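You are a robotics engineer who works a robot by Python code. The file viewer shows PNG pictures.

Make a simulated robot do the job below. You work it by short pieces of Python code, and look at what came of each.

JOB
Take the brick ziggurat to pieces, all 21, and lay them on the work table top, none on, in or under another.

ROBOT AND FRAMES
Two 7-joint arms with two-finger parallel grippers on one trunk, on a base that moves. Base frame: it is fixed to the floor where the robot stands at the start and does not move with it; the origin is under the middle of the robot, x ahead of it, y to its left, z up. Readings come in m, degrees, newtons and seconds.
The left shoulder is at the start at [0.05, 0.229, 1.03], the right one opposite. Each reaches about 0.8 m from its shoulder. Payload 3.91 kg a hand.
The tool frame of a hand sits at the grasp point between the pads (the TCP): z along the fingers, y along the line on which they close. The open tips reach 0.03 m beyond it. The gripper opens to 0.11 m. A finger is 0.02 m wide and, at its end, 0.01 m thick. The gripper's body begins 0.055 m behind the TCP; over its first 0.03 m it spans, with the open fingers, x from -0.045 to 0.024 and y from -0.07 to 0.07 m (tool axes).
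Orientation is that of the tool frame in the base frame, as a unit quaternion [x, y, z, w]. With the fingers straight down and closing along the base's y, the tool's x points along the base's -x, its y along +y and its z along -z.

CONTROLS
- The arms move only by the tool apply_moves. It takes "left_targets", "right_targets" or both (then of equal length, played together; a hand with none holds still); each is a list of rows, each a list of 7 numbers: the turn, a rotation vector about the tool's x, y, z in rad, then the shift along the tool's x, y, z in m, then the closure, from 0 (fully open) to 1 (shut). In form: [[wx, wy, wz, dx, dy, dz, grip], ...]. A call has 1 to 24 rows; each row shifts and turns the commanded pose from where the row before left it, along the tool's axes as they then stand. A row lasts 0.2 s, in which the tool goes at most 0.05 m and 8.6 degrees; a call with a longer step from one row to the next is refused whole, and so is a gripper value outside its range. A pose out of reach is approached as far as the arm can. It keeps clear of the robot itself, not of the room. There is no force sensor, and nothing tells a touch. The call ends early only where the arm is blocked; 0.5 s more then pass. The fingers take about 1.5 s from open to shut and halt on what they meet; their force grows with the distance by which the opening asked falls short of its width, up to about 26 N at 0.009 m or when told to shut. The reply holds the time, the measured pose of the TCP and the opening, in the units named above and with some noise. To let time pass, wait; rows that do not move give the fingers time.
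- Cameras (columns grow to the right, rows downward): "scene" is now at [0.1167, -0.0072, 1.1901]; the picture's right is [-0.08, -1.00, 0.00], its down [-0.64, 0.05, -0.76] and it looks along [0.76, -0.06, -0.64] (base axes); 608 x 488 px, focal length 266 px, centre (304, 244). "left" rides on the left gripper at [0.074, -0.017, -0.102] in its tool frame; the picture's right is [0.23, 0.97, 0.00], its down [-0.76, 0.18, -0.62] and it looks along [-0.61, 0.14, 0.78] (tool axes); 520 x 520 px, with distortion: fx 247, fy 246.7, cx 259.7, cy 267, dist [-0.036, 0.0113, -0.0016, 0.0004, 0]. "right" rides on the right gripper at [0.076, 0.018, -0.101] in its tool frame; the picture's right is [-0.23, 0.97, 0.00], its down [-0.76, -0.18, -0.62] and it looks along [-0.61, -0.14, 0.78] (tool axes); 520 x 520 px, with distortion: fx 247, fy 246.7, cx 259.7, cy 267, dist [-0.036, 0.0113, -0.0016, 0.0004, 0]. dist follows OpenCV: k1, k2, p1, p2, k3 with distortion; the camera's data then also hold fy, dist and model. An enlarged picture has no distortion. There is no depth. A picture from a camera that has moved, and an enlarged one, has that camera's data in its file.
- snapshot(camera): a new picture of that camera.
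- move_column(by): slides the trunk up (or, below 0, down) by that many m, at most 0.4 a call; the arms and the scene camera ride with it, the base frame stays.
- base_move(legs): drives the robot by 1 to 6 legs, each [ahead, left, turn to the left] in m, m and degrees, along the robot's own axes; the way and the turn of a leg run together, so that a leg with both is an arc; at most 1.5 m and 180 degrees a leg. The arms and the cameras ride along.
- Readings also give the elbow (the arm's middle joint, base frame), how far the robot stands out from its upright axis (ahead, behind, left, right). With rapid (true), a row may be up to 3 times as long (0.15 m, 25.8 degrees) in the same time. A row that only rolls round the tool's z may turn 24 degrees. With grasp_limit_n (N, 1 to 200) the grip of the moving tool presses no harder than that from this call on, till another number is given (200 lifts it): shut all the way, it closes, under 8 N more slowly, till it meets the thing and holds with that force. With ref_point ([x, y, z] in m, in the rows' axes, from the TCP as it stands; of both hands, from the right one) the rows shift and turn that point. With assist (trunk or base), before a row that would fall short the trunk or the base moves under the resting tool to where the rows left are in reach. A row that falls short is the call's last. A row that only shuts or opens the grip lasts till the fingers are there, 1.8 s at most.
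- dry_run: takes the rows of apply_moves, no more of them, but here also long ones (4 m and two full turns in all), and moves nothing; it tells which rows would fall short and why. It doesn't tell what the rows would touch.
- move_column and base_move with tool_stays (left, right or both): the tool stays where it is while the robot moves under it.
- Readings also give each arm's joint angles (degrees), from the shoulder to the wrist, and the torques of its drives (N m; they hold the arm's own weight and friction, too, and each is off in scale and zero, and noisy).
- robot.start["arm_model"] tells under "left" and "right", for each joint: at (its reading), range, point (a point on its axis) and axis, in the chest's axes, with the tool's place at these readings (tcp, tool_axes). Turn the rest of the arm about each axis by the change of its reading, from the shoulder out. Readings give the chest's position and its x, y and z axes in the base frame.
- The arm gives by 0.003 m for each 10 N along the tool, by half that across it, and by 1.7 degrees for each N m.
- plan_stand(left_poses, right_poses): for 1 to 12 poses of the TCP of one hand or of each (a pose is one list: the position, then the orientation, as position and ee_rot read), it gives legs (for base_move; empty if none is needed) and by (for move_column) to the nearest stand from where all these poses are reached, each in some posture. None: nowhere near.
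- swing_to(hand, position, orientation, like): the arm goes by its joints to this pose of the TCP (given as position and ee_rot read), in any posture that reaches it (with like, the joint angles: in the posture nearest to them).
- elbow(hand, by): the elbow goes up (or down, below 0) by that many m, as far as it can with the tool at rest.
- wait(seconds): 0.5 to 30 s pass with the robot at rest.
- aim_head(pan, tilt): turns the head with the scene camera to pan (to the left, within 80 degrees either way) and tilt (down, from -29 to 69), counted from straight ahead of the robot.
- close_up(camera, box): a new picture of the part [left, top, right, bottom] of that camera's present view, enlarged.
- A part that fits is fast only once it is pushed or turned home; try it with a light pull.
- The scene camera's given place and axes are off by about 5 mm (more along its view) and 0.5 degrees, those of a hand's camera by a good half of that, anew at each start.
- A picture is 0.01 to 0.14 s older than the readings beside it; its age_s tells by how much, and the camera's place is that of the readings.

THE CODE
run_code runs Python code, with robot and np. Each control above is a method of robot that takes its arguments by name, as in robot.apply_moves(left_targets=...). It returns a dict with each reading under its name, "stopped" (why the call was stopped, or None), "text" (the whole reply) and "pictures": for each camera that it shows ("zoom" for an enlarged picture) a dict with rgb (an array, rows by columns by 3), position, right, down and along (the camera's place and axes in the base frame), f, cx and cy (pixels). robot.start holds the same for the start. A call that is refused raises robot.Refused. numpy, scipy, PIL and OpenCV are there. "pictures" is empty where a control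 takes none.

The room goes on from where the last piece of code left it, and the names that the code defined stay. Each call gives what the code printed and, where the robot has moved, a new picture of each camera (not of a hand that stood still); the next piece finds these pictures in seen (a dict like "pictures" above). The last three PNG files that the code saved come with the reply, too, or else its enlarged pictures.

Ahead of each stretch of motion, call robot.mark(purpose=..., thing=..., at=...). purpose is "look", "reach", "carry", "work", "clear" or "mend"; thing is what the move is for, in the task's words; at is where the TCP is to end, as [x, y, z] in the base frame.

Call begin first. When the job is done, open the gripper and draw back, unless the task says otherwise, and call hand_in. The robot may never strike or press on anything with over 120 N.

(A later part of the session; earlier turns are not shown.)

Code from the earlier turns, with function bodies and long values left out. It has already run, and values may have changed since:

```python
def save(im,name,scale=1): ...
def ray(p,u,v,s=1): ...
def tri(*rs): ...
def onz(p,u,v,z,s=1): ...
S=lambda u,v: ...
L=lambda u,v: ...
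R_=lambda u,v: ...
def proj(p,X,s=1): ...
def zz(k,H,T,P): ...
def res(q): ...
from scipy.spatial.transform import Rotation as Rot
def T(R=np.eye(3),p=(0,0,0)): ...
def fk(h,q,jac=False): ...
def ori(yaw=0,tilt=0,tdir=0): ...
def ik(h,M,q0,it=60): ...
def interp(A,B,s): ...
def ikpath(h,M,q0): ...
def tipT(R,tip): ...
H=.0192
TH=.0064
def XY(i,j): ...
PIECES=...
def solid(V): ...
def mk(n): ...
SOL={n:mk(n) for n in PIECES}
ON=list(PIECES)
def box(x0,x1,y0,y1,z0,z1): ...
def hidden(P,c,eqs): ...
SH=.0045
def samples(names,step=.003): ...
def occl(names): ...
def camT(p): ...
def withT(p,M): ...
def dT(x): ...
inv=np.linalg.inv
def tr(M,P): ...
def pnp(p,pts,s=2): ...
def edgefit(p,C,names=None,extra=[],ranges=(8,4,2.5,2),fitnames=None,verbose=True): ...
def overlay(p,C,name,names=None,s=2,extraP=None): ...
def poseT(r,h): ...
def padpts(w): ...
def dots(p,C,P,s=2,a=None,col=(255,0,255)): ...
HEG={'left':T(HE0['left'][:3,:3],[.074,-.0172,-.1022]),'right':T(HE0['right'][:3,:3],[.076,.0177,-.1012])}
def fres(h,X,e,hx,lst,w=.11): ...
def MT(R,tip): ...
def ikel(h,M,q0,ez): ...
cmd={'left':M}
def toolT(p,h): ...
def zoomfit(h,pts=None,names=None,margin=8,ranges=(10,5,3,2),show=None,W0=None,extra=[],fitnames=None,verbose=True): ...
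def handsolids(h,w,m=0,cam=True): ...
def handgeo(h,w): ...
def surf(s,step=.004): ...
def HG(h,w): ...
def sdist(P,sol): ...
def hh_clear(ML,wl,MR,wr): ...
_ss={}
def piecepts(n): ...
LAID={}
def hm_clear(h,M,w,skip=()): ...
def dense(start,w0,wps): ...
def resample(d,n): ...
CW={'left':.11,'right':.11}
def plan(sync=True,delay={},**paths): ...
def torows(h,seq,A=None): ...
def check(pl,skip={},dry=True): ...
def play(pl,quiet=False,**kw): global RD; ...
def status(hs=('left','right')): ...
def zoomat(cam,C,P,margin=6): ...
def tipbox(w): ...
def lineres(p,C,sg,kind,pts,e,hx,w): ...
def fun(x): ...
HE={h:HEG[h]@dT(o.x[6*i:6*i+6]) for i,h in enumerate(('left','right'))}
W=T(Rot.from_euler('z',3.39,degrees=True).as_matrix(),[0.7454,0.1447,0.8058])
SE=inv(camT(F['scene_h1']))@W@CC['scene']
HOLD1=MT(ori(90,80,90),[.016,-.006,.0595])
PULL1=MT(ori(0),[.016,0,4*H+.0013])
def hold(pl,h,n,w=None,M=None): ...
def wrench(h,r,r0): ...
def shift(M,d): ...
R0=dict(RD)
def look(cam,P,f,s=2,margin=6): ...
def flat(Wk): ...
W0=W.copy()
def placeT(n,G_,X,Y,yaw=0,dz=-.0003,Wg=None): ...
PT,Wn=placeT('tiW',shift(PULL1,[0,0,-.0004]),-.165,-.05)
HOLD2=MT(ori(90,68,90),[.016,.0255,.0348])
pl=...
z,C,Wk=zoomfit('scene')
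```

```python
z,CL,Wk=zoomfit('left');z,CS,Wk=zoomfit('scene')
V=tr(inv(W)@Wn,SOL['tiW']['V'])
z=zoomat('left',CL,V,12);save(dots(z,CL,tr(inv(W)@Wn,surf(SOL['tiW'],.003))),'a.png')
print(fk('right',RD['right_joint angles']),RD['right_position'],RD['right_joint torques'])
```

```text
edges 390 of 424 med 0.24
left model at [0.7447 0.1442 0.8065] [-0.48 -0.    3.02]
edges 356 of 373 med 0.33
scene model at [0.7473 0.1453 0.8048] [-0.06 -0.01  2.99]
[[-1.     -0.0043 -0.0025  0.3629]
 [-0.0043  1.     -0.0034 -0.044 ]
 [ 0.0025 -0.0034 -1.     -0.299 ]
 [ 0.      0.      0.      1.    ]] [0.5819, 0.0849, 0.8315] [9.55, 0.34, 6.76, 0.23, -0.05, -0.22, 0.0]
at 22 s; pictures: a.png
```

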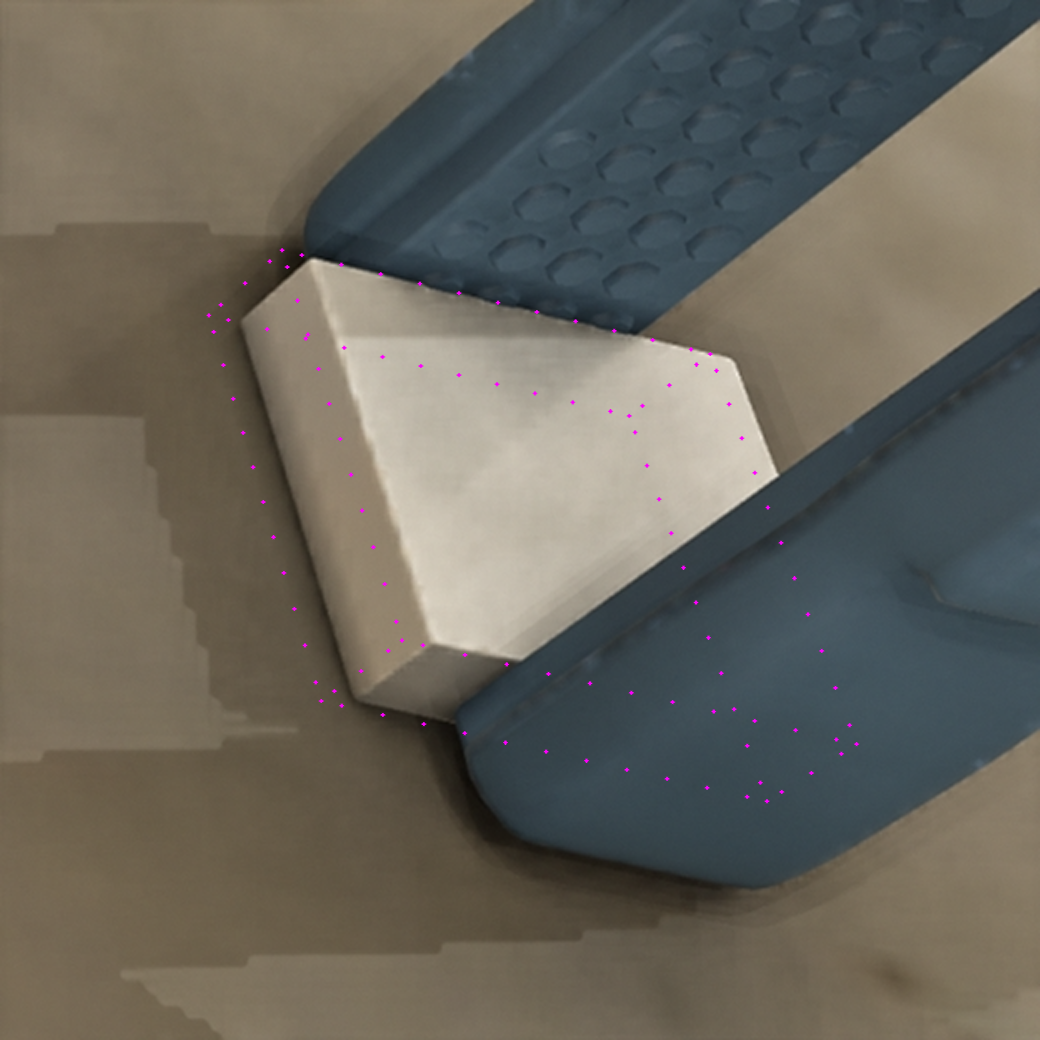

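```python
LAID['tiW']=Wn
W=T(Rot.from_euler('z',3.02,degrees=True).as_matrix(),[0.7458,0.1447,0.8058])
def cat(*pls):
    out={}
    hs=set().union(*pls);last={h:(cmd[h],CW[h]) for h in hs}
    for h in hs: out[h]=[]
    for p in pls:
        n=len(next(iter(p.values())))
        for h in hs:
            out[h]+=p[h] if h in p else [last[h]]*n;last[h]=out[h][-1]
    return out
def seg(h,start,w0,wps):
    d=dense(start,w0,wps);return resample(d,max(1,int(np.ceil(d[1][-1]/.2))))
def over(M,z):
    """same pose, tip raised to model height z"""
    return shift(M,[0,0,z-tr(inv(W)@M,[0,0,.03])[2]])
GB=MT(ori(0),[.016,0,3*H+.007])
HOLD2=shift(HOLD2,[.001,0,-.0004])
s=seg('right',PT,.046,[(over(PT,.085),.046,.22,.06),(over(GB,.115),.046,.25,.03),(over(GB,.082),.046,.12),(GB,.046,.05)])
pl={'right':[(PT,.046)]+s+[(GB,0)]}
n=len(pl['right']);pl['left']=[(cmd['left'],.076),(HOLD2,.076),(HOLD2,.076)]+[(HOLD2,0)]*4+[(shift(HOLD2,[0,0,-.001]),0)]+[(shift(HOLD2,[0,0,-.002]),0)]*(n-8)
check({'right':pl['right'][:-1]},dry=False)
robot.mark(purpose="reach",thing="blue brick",at=GB[:3,3].tolist())
play(pl)
z,CL,Wk=zoomfit('left');print('left tip by sight',tr(CL@inv(HE['left']),[0,0,.03])*1000)
z,CR,Wk=zoomfit('right');print('right tip by sight',tr(CR@inv(HE['right']),[0,0,.03])*1000)
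```

```text
rows 11 hand-hand (np.float64(0.0234), 9)
right clear 0.0006 table row 0
right t 26.0 tip mm [14.6  0.7 62.1] dev [-1.4  0.7 -2.5] rot [-0.3  0.1  0. ] w 0.0308 q [  94    3 -105   60  -79   79 -124] elb z 1.14
left t 26.0 tip mm [16.8 25.5 36.6] dev [ 0.3 -0.1  4.2] rot [-0.7 -0.1 -0.1] w 0.0625 q [ 47  26 -50  64 116 -66  98] elb z 0.95
edges 407 of 447 med 0.33
left model at [0.7467 0.1431 0.8077] [-0.54 -0.16  3.14]
left tip by sight [16.0608 26.7974 34.9272]
edges 753 of 798 med 0.33
right model at [0.7472 0.1452 0.8052] [-0.15  0.3   3.16]
right tip by sight [12.8247  0.0223 62.7792]
at 26 s; pictures: scene, right, left, 107_zoom.png, 109_zoom.png
```

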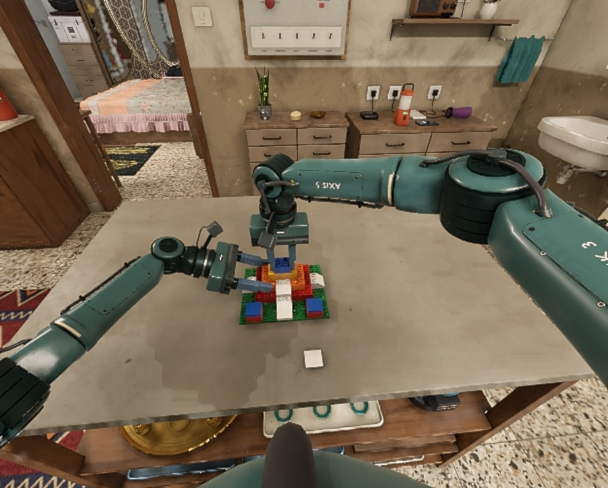

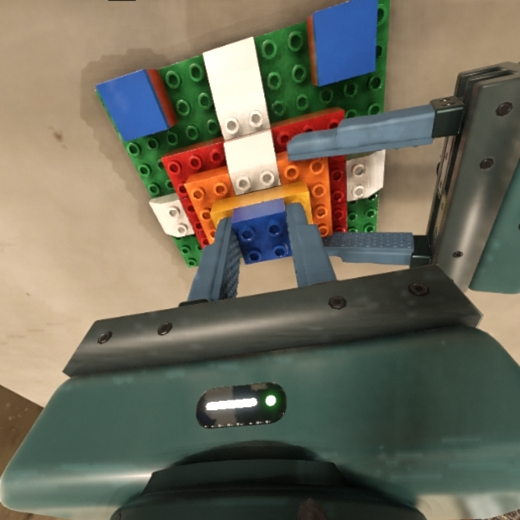

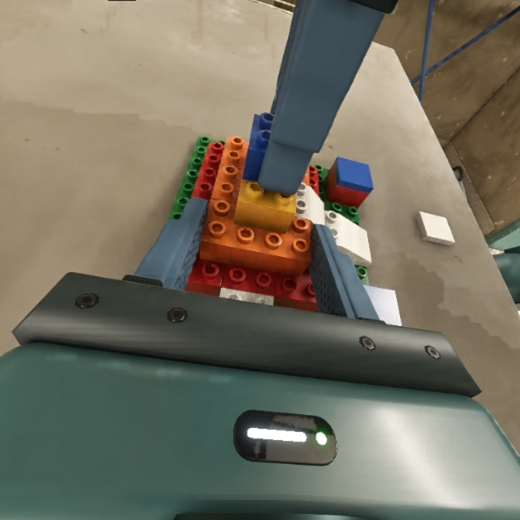

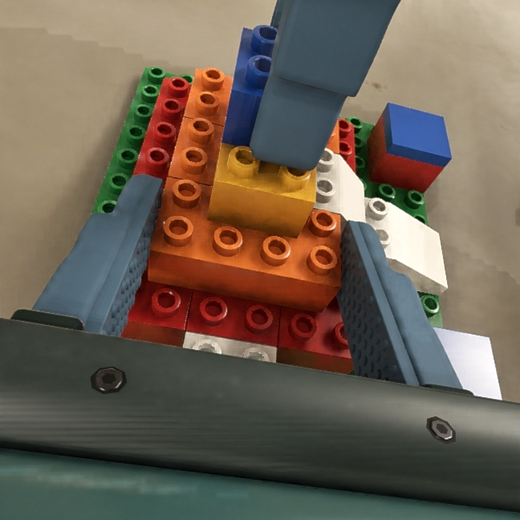

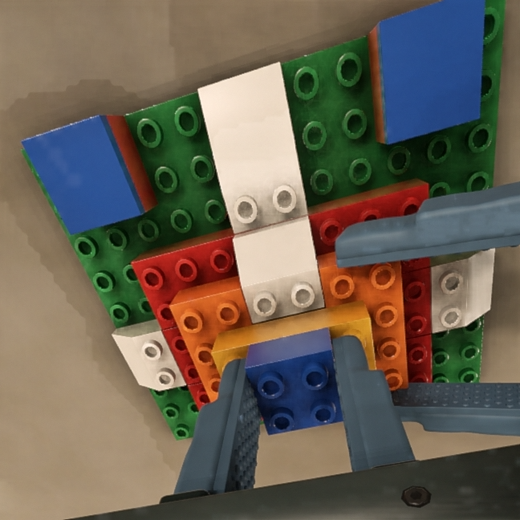

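```python
def rock(M,piv,axis,deg,lift=0):
    R=Rot.from_rotvec(np.array(axis,float)*np.radians(deg)).as_matrix();piv=np.array(piv)
    return W@T(R,piv-R@piv+[0,0,lift])@inv(W)@M
R0=dict(RD)
robot.mark(purpose="work",thing="blue brick",at=rock(GB,[0,-.016,3*H],[1,0,0],4,.001)[:3,3].tolist())
play({'right':[(rock(GB,[0,-.016,3*H],[1,0,0],a,.00025*a),0) for a in (2,4)]})
print('F right',wrench('right',RD,R0).round(2),'left',wrench('left',RD,R0).round(2))
z,CR,Wk=zoomfit('right',fitnames=[n for n in ON if n!='blue']);X=CR@inv(HE['right']);print('right tip by sight',tr(X,[0,0,.03])*1000,np.degrees(Rot.from_matrix(X[:3,:3]@ori(0).T).as_rotvec()))
look('scene',np.vstack([SOL['yel']['V'],SOL['blue']['V']]),'a.png',margin=10);look('left',np.vstack([SOL['yel']['V'],SOL['blue']['V']]),'b.png');
```

```text
right t 26.9 tip mm [14.7 -1.4 65.2] dev [-1.3 -0.8 -1.5] rot [-0.3  0.3  0.1] w 0.0308 q [  94    6 -105   62  -77   76 -125] elb z 1.14
F right [2.19 0.82 4.52 0.25 0.33 0.04] left [-2.1   0.77 -0.67 -0.19 -0.08  0.01]
edges 695 of 733 med 0.32
right model at [0.7473 0.1437 0.8073] [0.18 0.27 3.27]
right tip by sight [12.9457 -0.1769 63.6835] [ 3.5459  0.0049 -0.1211]
at 27 s; pictures: scene, right, a.png, b.png
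```

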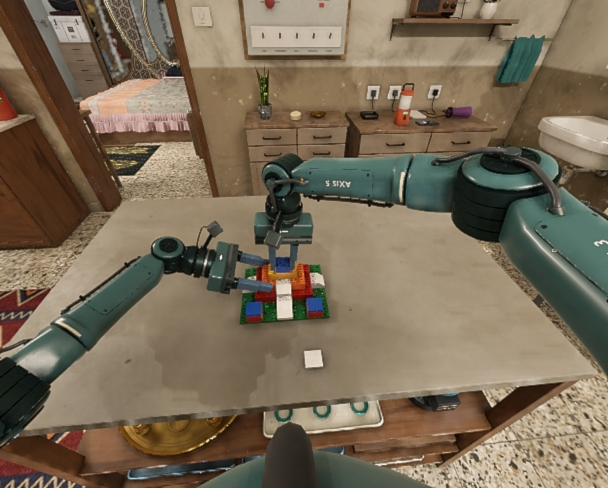

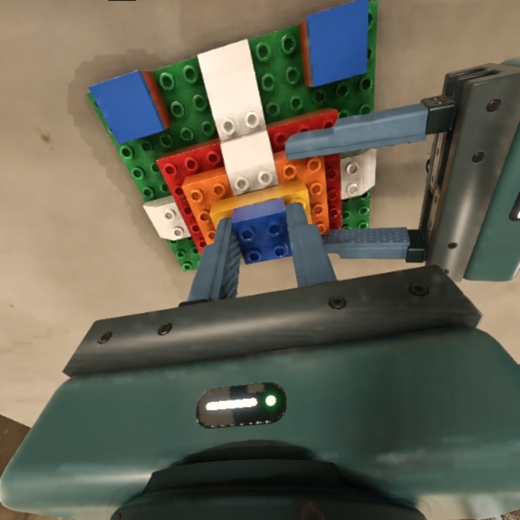

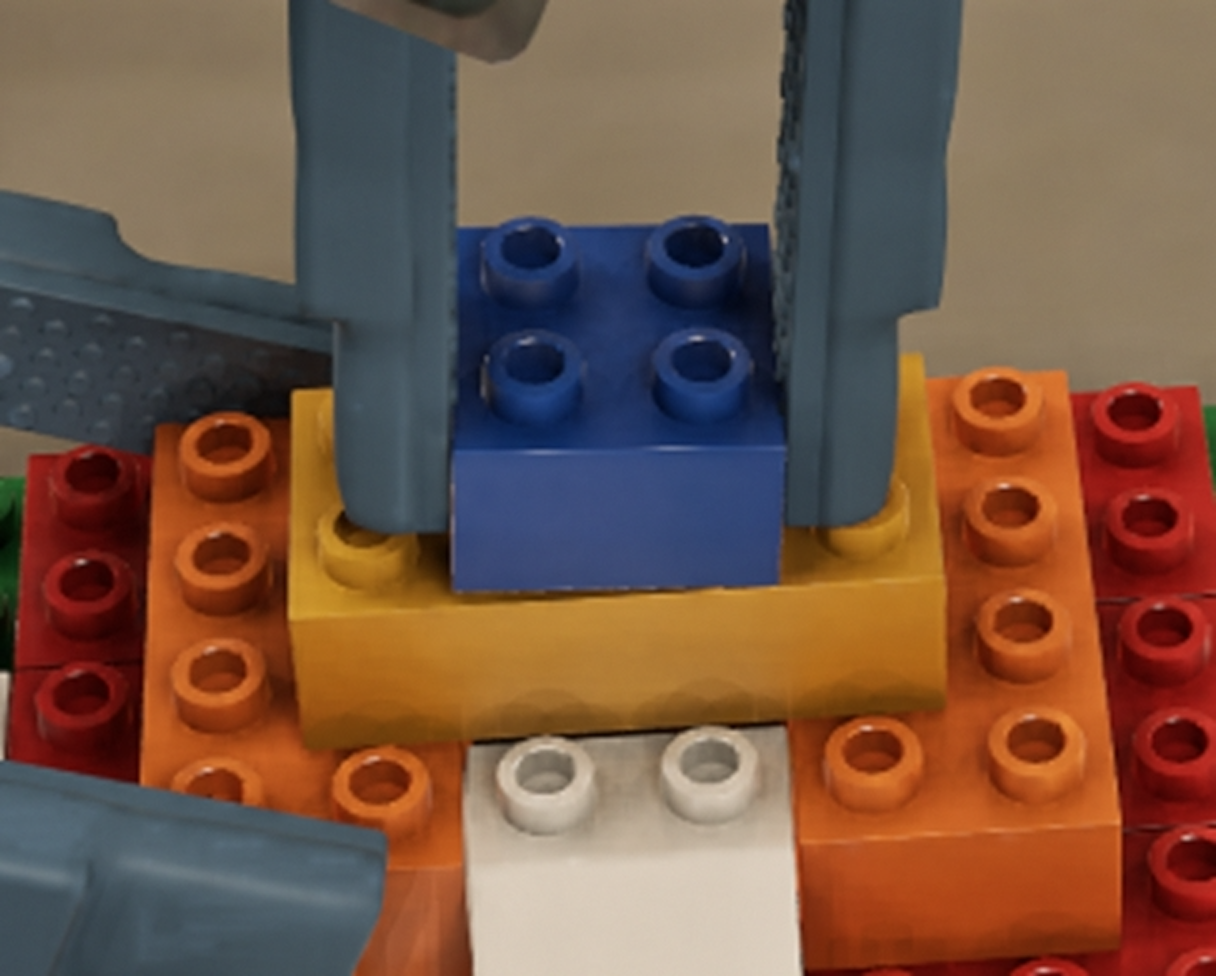

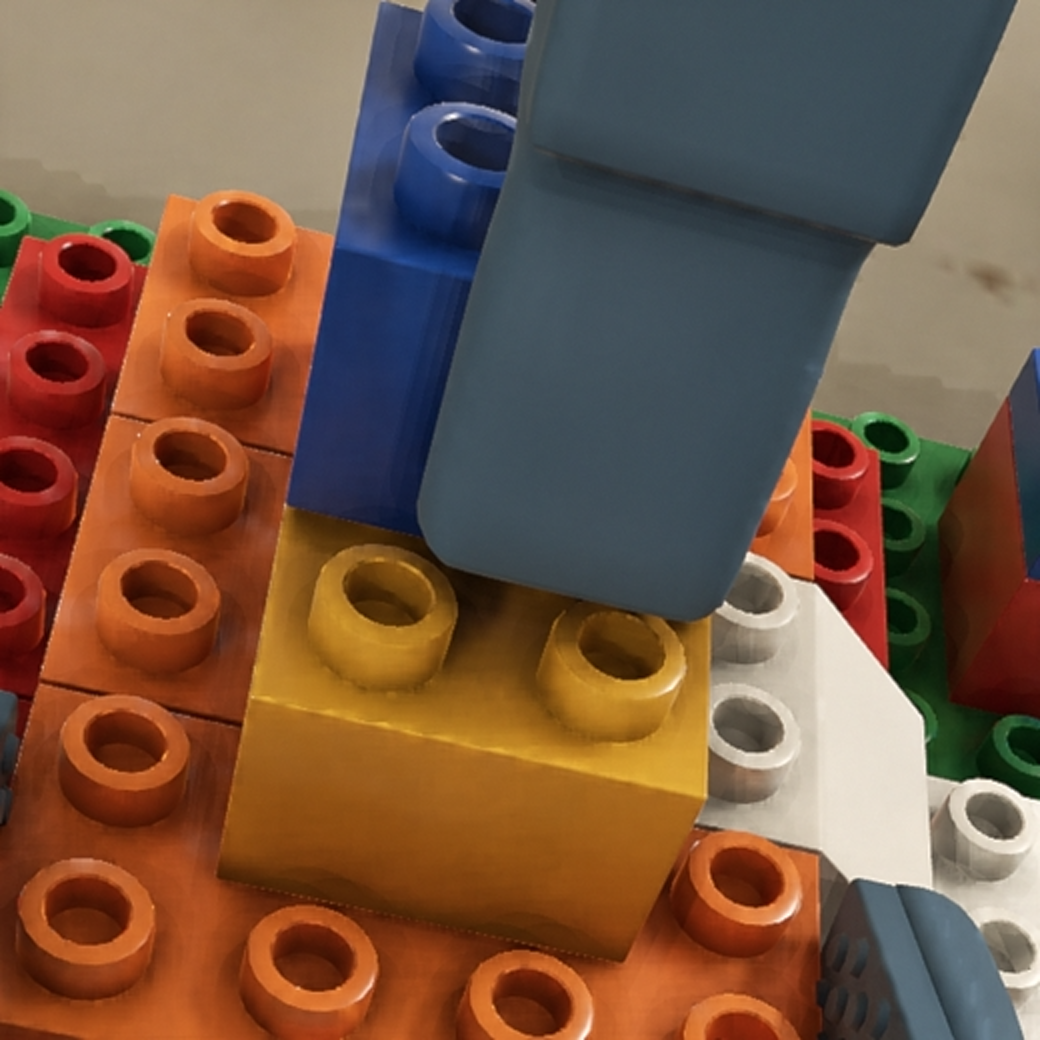

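```python
pv=[0,-.016,3*H]
robot.mark(purpose="work",thing="blue brick",at=shift(GB,[0,0,.02])[:3,3].tolist())
play({'right':[(rock(GB,pv,[1,0,0],a,l),0) for a,l in ((6,.003),(7,.006),(6,.011),(4,.018))]})
print('F right',wrench('right',RD,R0).round(2),'left',wrench('left',RD,R0).round(2))
look('scene',np.vstack([SOL['yel']['V'],SOL['blue']['V']+[0,0,.02]]),'a.png',margin=10);
```

```text
right t 28.1 tip mm [18.3 -2.3 83.9] dev [ 2.3 -1.8  0.2] rot [-0.1  0.1 -0. ] w 0.0306 q [  95    6 -104   63  -76   77 -125] elb z 1.16
F right [-6.36 -2.32  0.6   0.66 -1.06 -0.15] left [-5.82  1.7   1.32  0.15 -0.33  0.77]
at 28 s; pictures: scene, right, a.png
```

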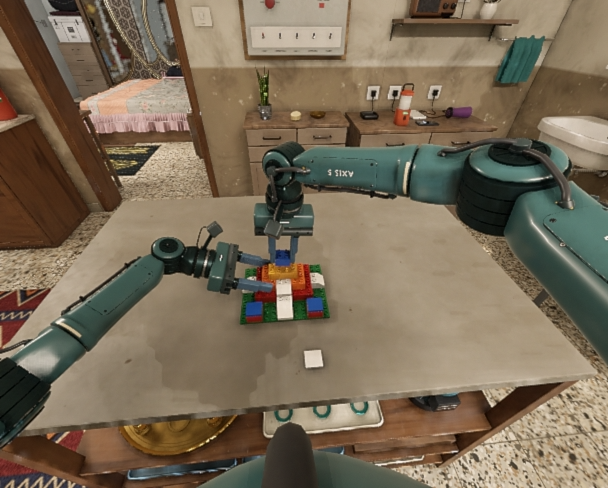

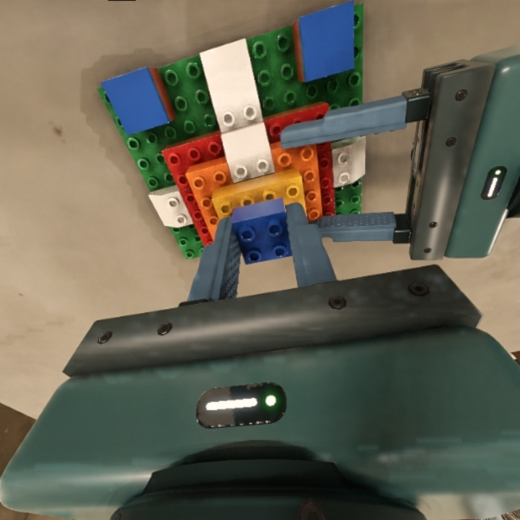

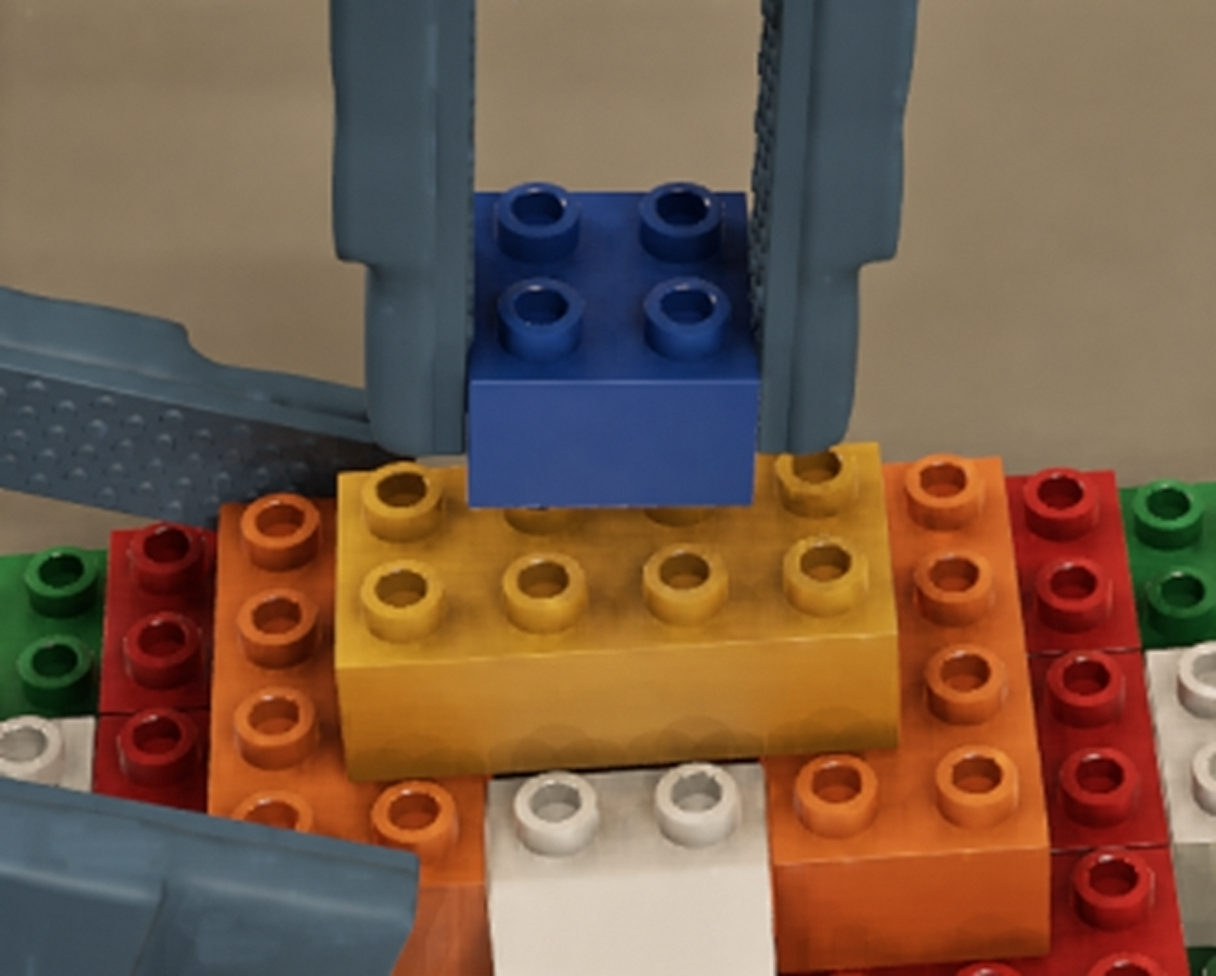

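```python
def sight(h,fitnames=None,verbose=True):
    z,C,Wk=zoomfit(h,fitnames=fitnames,verbose=False);X=C@inv(HE[h])
    if verbose: print(h,'tip by sight',(tr(X,[0,0,.03])*1000).round(1),'cmd',(tr(inv(W)@cmd[h],[0,0,.03])*1000).round(1),'model',Wk[:3,3],Rot.from_matrix(Wk[:3,:3]).as_euler('xyz',degrees=True).round(2),'n',len(edgefit.last[1]))
    return X,Wk
def topz(): return max(SOL[n]['V'][:,2].max() for n in ON)+SH
def carry_plan(h,n,Gs,X,Y,yaw=0,zc=None,dz=-.0008,mid=None):
    P,Wn=placeT(n,Gs,X,Y,yaw,dz);z0=tr(inv(W)@cmd[h],[0,0,.03])[2];zp=tr(inv(W)@P,[0,0,.03])[2]
    zc=zc or z0+.012
    a=over(interp(cmd[h],P,.06),zc)
    s=seg(h,cmd[h],0,[(a,0,.15,.02)]+([(mid,0,.25,.05)] if mid is not None else [])+[(over(P,min(zc,zp+.06)),0,.25,.04),(over(P,zp+.008),0,.15),(P,0,.03)])
    return s,P,Wn
def reach_plan(h,P,wrel,G_,w,zc,mid=None):
    zg=tr(inv(W)@G_,[0,0,.03])[2];zp=tr(inv(W)@P,[0,0,.03])[2]
    return seg(h,P,wrel,[(over(P,zp+.03),wrel,.15,.0),(over(P,zc),w,.22,.04)]+([(mid,w,.25,.05)] if mid is not None else [])+[(over(G_,zc),w,.25,.03),(over(G_,zg+.012),w,.12),(G_,w,.04)])
def carried_clear(h,s,n,Gs):
    X=inv(Gs)@W;others=[(m,W) for m in ON if m!=n]+list(LAID.items());best=(9,)
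    for i,(M,_) in enumerate(s):
        for m,Wm in others:
            if m=='plate' or np.linalg.norm(tr(inv(Wm)@M@X,SOL[n]['c'])-SOL[m]['c'])<.12:
                Y=inv(Wm)@M@X;best=min(best,(round(min(sdist(tr(Y,piecepts(n)),[SOL[m]]),sdist(tr(inv(Y),piecepts(m)),[SOL[n]])),4),m,i))
    print('carried clear',best)
def layandnext(h,n,Gs,X,Y,wrel,nxt=None,G_=None,w=None,zc=None,zc2=None,yaw=0,run=True,close=True,mid=None,mid2=None,name=''):
    if n in ON: ON.remove(n)
    s,P,Wn=carry_plan(h,n,Gs,X,Y,yaw,zc,mid=mid);check({h:s},dry=False);carried_clear(h,s,n,Gs)
    if nxt:
        s2=reach_plan(h,P,wrel,G_,w,zc2 or topz()+.025,mid2);LAID[n]=Wn;c0=cmd[h];cmd[h]=P;check({h:s2},dry=False);cmd[h]=c0;del LAID[n]
    full=s+(s2 if nxt else []);k=np.unique(np.linspace(0,len(full)-1,min(len(full),24)).round().astype(int))
    t=robot.dry_run(**{h+'_targets':torows(h,[full[i] for i in k])})['text'];print(t)
    if not run or not t.startswith('every'): return
    robot.mark(purpose="carry",thing=name,at=P[:3,3].tolist())
    play({h:s+[(P,wrel)]});LAID[n]=Wn
    if nxt:
        robot.mark(purpose="reach",thing=nxt,at=G_[:3,3].tolist())
        play({h:s2+([(G_,0)] if close else [])})
W=T(Rot.from_euler('z',3.15,degrees=True).as_matrix(),[0.7468,0.1445,0.8058])
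GBs=MT(ori(0),[.0128,0,.0628])
GY=MT(ori(0),[.017,0,2*H+.008])
layandnext('right','blue',GBs,-.165,-.12,.046,'yellow brick',GY,.08,name='blue brick',run=False)
```

```text
rows 9 hand-hand (np.float64(0.0403), 0)
right clear 0.0044 table row 8
carried clear (np.float64(0.0219), 'yel', 1)
rows 11 hand-hand (np.float64(0.0188), 10)
right clear 0.0035 oL row 10
every row is in reach
at 28 s; pictures: scene
```

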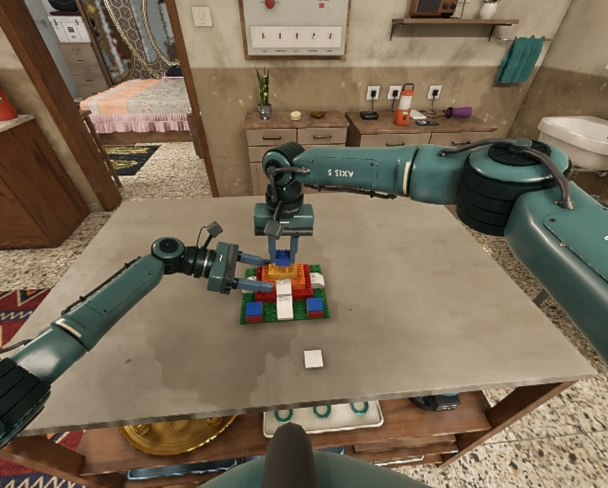

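```python
layandnext('right','blue',GBs,-.165,-.12,.046,'yellow brick',GY,.08,name='blue brick')
XR,Wk=sight('right');XL,_=sight('left')
```

```text
rows 9 hand-hand (np.float64(0.0403), 0)
right clear 0.0044 table row 8
carried clear (np.float64(0.0219), 'yel', 1)
rows 11 hand-hand (np.float64(0.0188), 10)
right clear 0.0035 oL row 10
every row is in reach
right t 30.5 tip mm [-169.4 -121.1   -1.5] dev [-0.3 -0.6  0.5] rot [-0.2  0.1 -0.1] w 0.0458 q [  97   33 -119  118  -97   65  -95] elb z 1.15
right t 34.5 tip mm [16.7 -0.9 47. ] dev [-0.3 -0.9  0.6] rot [-0.1 -0.  -0.3] w 0.0625 q [  92    2 -106   58  -80   77 -125] elb z 1.13
right tip by sight [16.5  0.1 47.1] cmd [17.   0.  46.4] model [0.7469 0.1434 0.8058] [-0.12  0.2   3.17] n 704
left tip by sight [15.9 26.3 34.4] cmd [15.5 25.8 32.4] model [0.7464 0.1451 0.8073] [-0.04  0.18  3.34] n 297
at 35 s; pictures: scene, right, 136_zoom.png, 138_zoom.png
```

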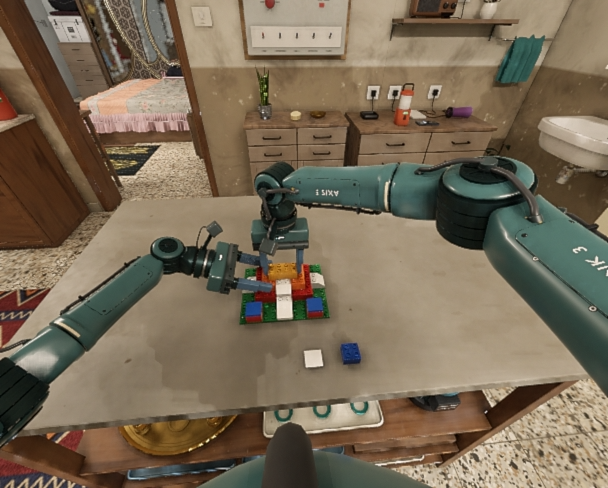

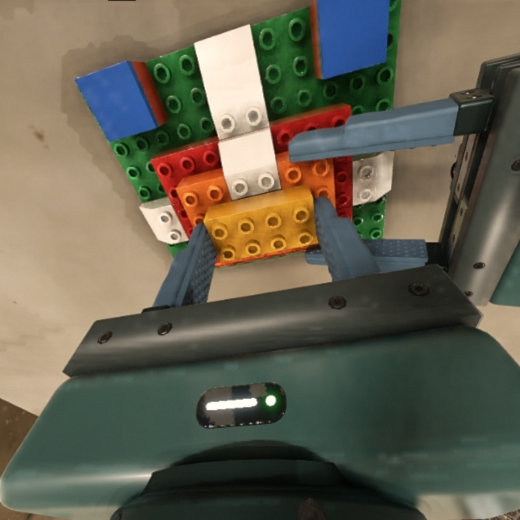

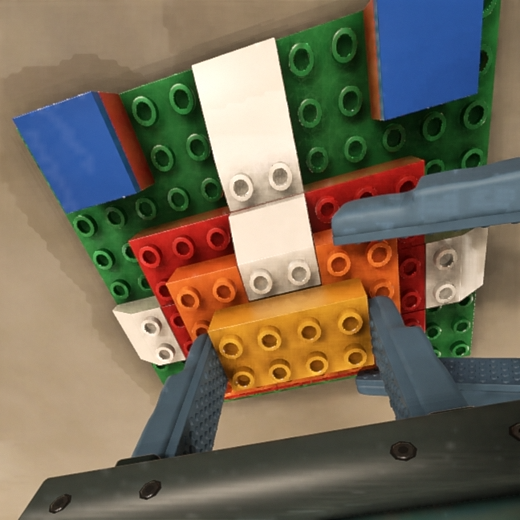

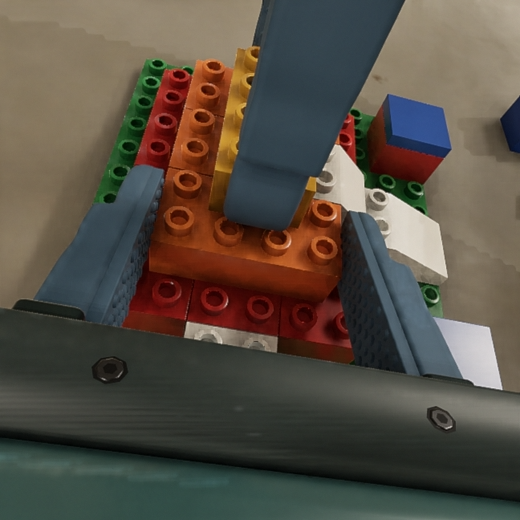

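```python
def peel(h,G_,pv,ax,name,prof=((2,0),(4,.0005),(6,.0015),(7.5,.004),(7.5,.008),(6,.013),(3,.02)),other=None):
    s=[(rock(G_,pv,ax,a,l),0) for a,l in prof];pl={h:s}
    if other: pl[other[0]]=[(other[1],CW[other[0]])]*len(s)
    robot.mark(purpose="work",thing=name,at=s[-1][0][:3,3].tolist());play(pl)
def see(n,f='a.png',cam='scene',m=12): look(cam,np.vstack([SOL[n]['V']+[0,0,.025],SOL[n]['V']-[0,0,.01]]),f,margin=m)
GYs=W@XR
peel('right',GY,[0,-.032,2*H],[1,0,0],'yellow brick',other=('left',shift(cmd['left'],[0,0,-.001])))
see('yel');ON.remove('yel');XL,Wk=sight('left');sight('right');
```

```text
right t 37.1 tip mm [17.4 -0.5 67.7] dev [ 0.4 -0.1 -0.4] rot [-0.1  0.1 -0.3] w 0.0625 q [  94    4 -105   60  -77   76 -126] elb z 1.15
left t 37.1 tip mm [16.9 25.3 36.3] dev [ 1.4 -0.5  4.9] rot [-1.  -0.2 -0. ] w 0.0625 q [ 47  26 -50  64 117 -66  97] elb z 0.95
left tip by sight [15.6 26.7 35. ] cmd [15.5 25.8 31.4] model [0.7481 0.1429 0.8072] [-0.31  0.14  3.21] n 313
right tip by sight [16.7  0.5 67. ] cmd [17.  -0.5 68.1] model [0.748  0.1435 0.8064] [ 0.02 -0.32  3.3 ] n 624
at 37 s; pictures: scene, right, a.png
```

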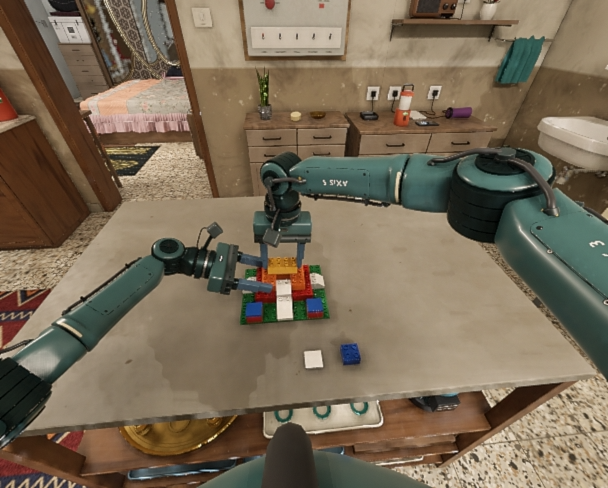

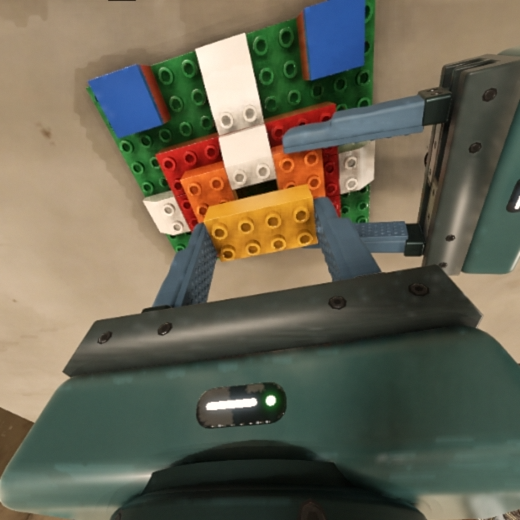

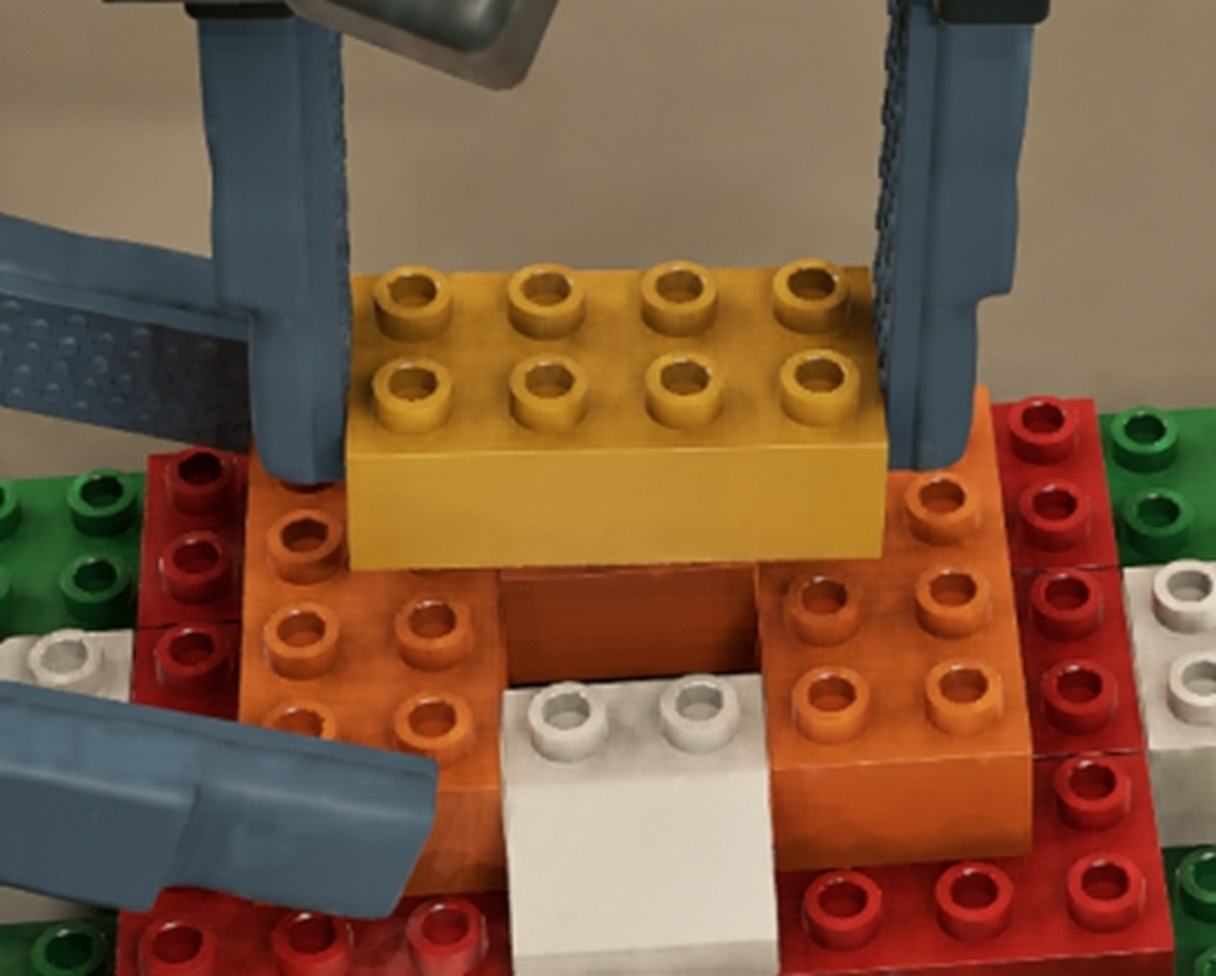

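```python
PIECES['oM']=(5,7,6,8,H,2*H,None);SOL['oM']=mk('oM');_ss.pop('oM',None)
GO=MT(ori(-90,6,-90),[.016,-.032,H+.0085])
layandnext('right','yel',GYs,-.165,-.215,.078,'right orange brick',GO,.08,name='yellow brick',run=False)
```

```text
rows 11 hand-hand (np.float64(0.0249), 0)
right clear 0.0078 table row 10
carried clear (np.float64(0.0227), 'oR', 0)
rows 14 hand-hand (np.float64(0.0354), 11)
right clear 0.0028 rBR row 13
every row is in reach
at 37 s; pictures: scene
```

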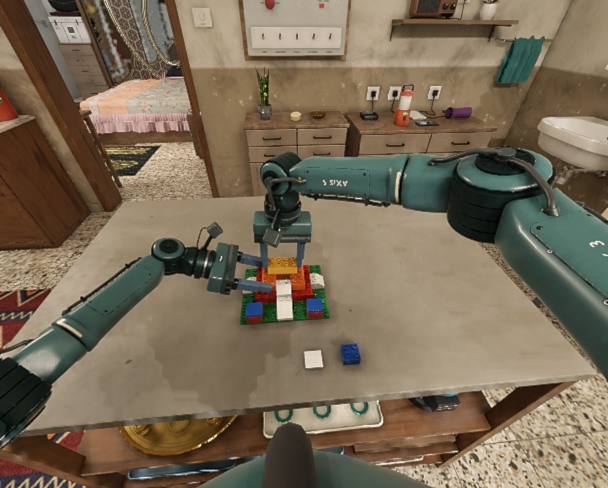

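```python
layandnext('right','yel',GYs,-.165,-.215,.078,'right orange brick',GO,.08,name='yellow brick')
XR,Wk=sight('right');XL,_=sight('left')
```

```text
rows 11 hand-hand (np.float64(0.0249), 0)
right clear 0.0078 table row 10
carried clear (np.float64(0.0227), 'oR', 0)
rows 14 hand-hand (np.float64(0.0354), 11)
right clear 0.0028 rBR row 13
every row is in reach
right t 40.3 tip mm [-166.8 -216.3    1.7] dev [-1.8 -0.9  0.2] rot [-0.1  0.1 -0.3] w 0.0776 q [  97   52 -120  122 -100   67 -108] elb z 1.15
Traceback (most recent call last):
  File "code33", line 1, in <module>
    layandnext('right','yel',GYs,-.165,-.215,.078,'right orange brick',GO,.08,name='yellow brick')
    ~~~~~~~~~~^^^^^^^^^^^^^^^^^^^^^^^^^^^^^^^^^^^^^^^^^^^^^^^^^^^^^^^^^^^^^^^^^^^^^^^^^^^^^^^^^^^^
  File "code29", line 34, in layandnext
    play({h:s2+([(G_,0)] if close else [])})
    ~~~~^^^^^^^^^^^^^^^^^^^^^^^^^^^^^^^^^^^^
  File "code17", line 92, in play
    RD=robot.apply_moves(**{h+'_targets':torows(h,pl[h][a:b]) for h in pl},**kw);LOG.append({k:v for k,v in RD.items() if k!='pictures'})
Refused: row 4 steps farther than a row can; nothing moved
at 40 s; pictures: scene, right
```

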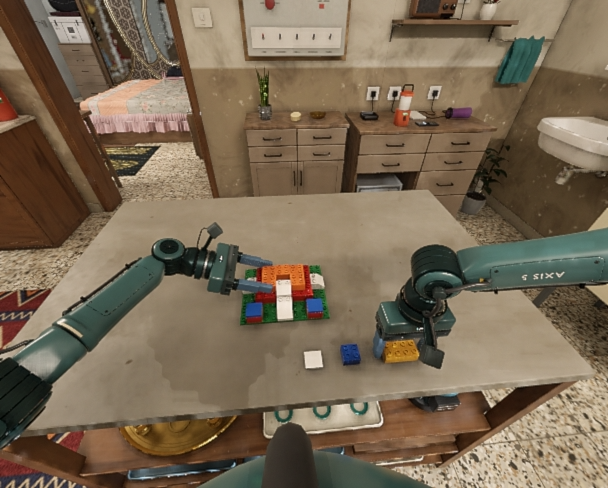

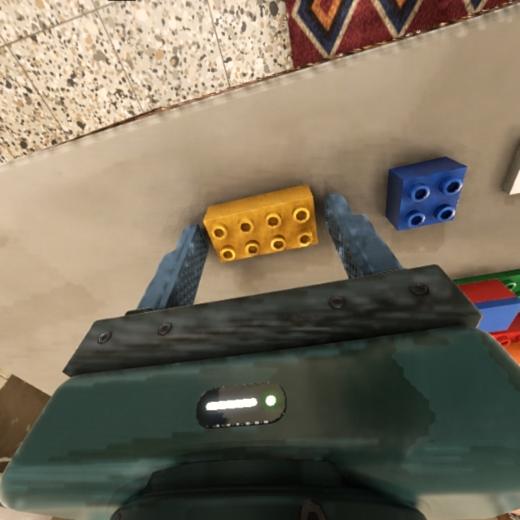

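```python
def okrows(h,A,s):
    r=np.array(torows(h,s,A));return np.linalg.norm(r[:,:3],axis=1).max()<.148 and np.linalg.norm(r[:,3:6],axis=1).max()<.0495
def seg(h,start,w0,wps):
    d=dense(start,w0,wps);n=max(1,int(np.ceil(d[1][-1]/.2)))
    while True:
        s=resample(d,n)
        if okrows(h,start,s): return s
        n+=1
s2=reach_plan('right',cmd['right'],.078,GO,.08,topz()+.025);check({'right':s2},dry=False)
robot.mark(purpose="reach",thing='right orange brick',at=GO[:3,3].tolist())
play({'right':s2+[(GO,0)]})
XR,Wk=sight('right');XL,_=sight('left')
```

```text
rows 17 hand-hand (np.float64(0.0345), 13)
right clear 0.0028 rBR row 16
right t 45.2 tip mm [ 16.6 -33.4  27.1] dev [ 0.6 -1.4 -0.6] rot [-0.2 -0.1 -0. ] w 0.0624 q [  93   11 -110   66  -76   68  -38] elb z 1.14
right tip by sight [ 16.1 -33.4  27. ] cmd [ 16.  -32.   27.7] model [0.7473 0.1448 0.8061] [0.34 0.24 2.94] n 560
left tip by sight [16.  26.2 34.3] cmd [15.5 25.8 31.4] model [0.7462 0.1431 0.8074] [-0.04  0.16  3.05] n 303
at 45 s; pictures: scene, right, 161_zoom.png, 163_zoom.png
```

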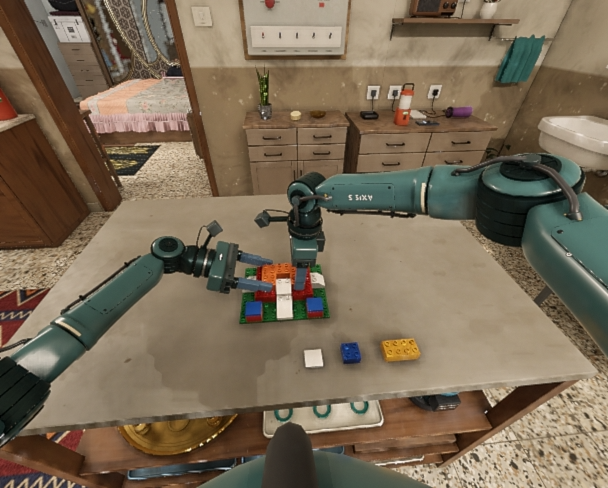

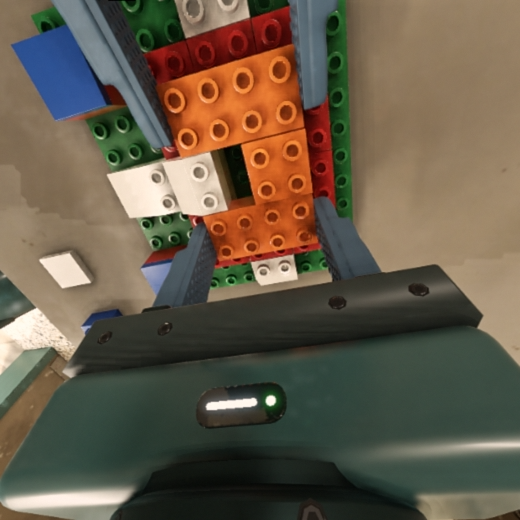

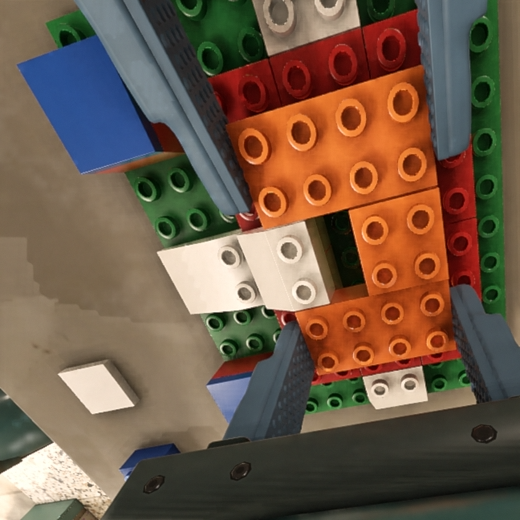

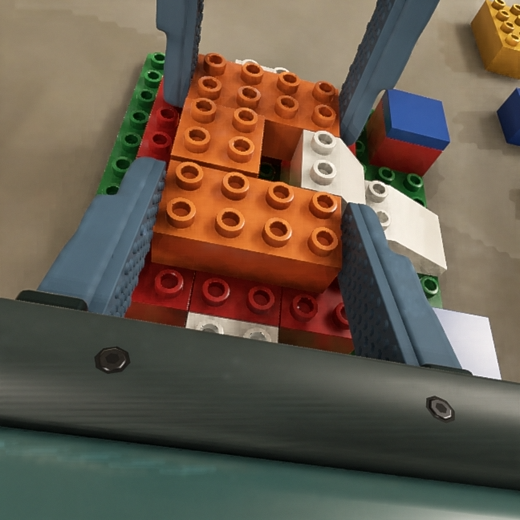

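```python
GOs=W@XR
PROF=((2,0),(4,.0003),(6,.001),(8,.002),(9,.004),(9,.008),(7,.014),(3,.022))
peel('right',GO,[-.016,0,H],[0,-1,0],'right orange brick',prof=PROF)
ON.remove('oR');XL,Wk=sight('left');sight('right');
look('scene',SOL['plate']['V'],'a.png');look('right',[[-.04,.06,0],[.07,.06,0],[-.04,-.07,0],[.07,-.07,0]],'b.png');
```

```text
right t 47.3 tip mm [ 13.9 -33.6  50.6] dev [-1.6 -1.6 -0.7] rot [-0.   0.3 -0.2] w 0.0624 q [  96   12 -111   71  -76   67  -34] elb z 1.16
left tip by sight [16.  26.1 34.2] cmd [15.5 25.8 31.4] model [0.746  0.1434 0.8075] [-0.    0.17  2.97] n 304
right tip by sight [ 15.  -32.6  50.3] cmd [ 15.5 -32.   51.4] model [0.7459 0.1435 0.8061] [-0.12  0.12  2.73] n 537
at 47 s; pictures: scene, right, a.png, b.png
```

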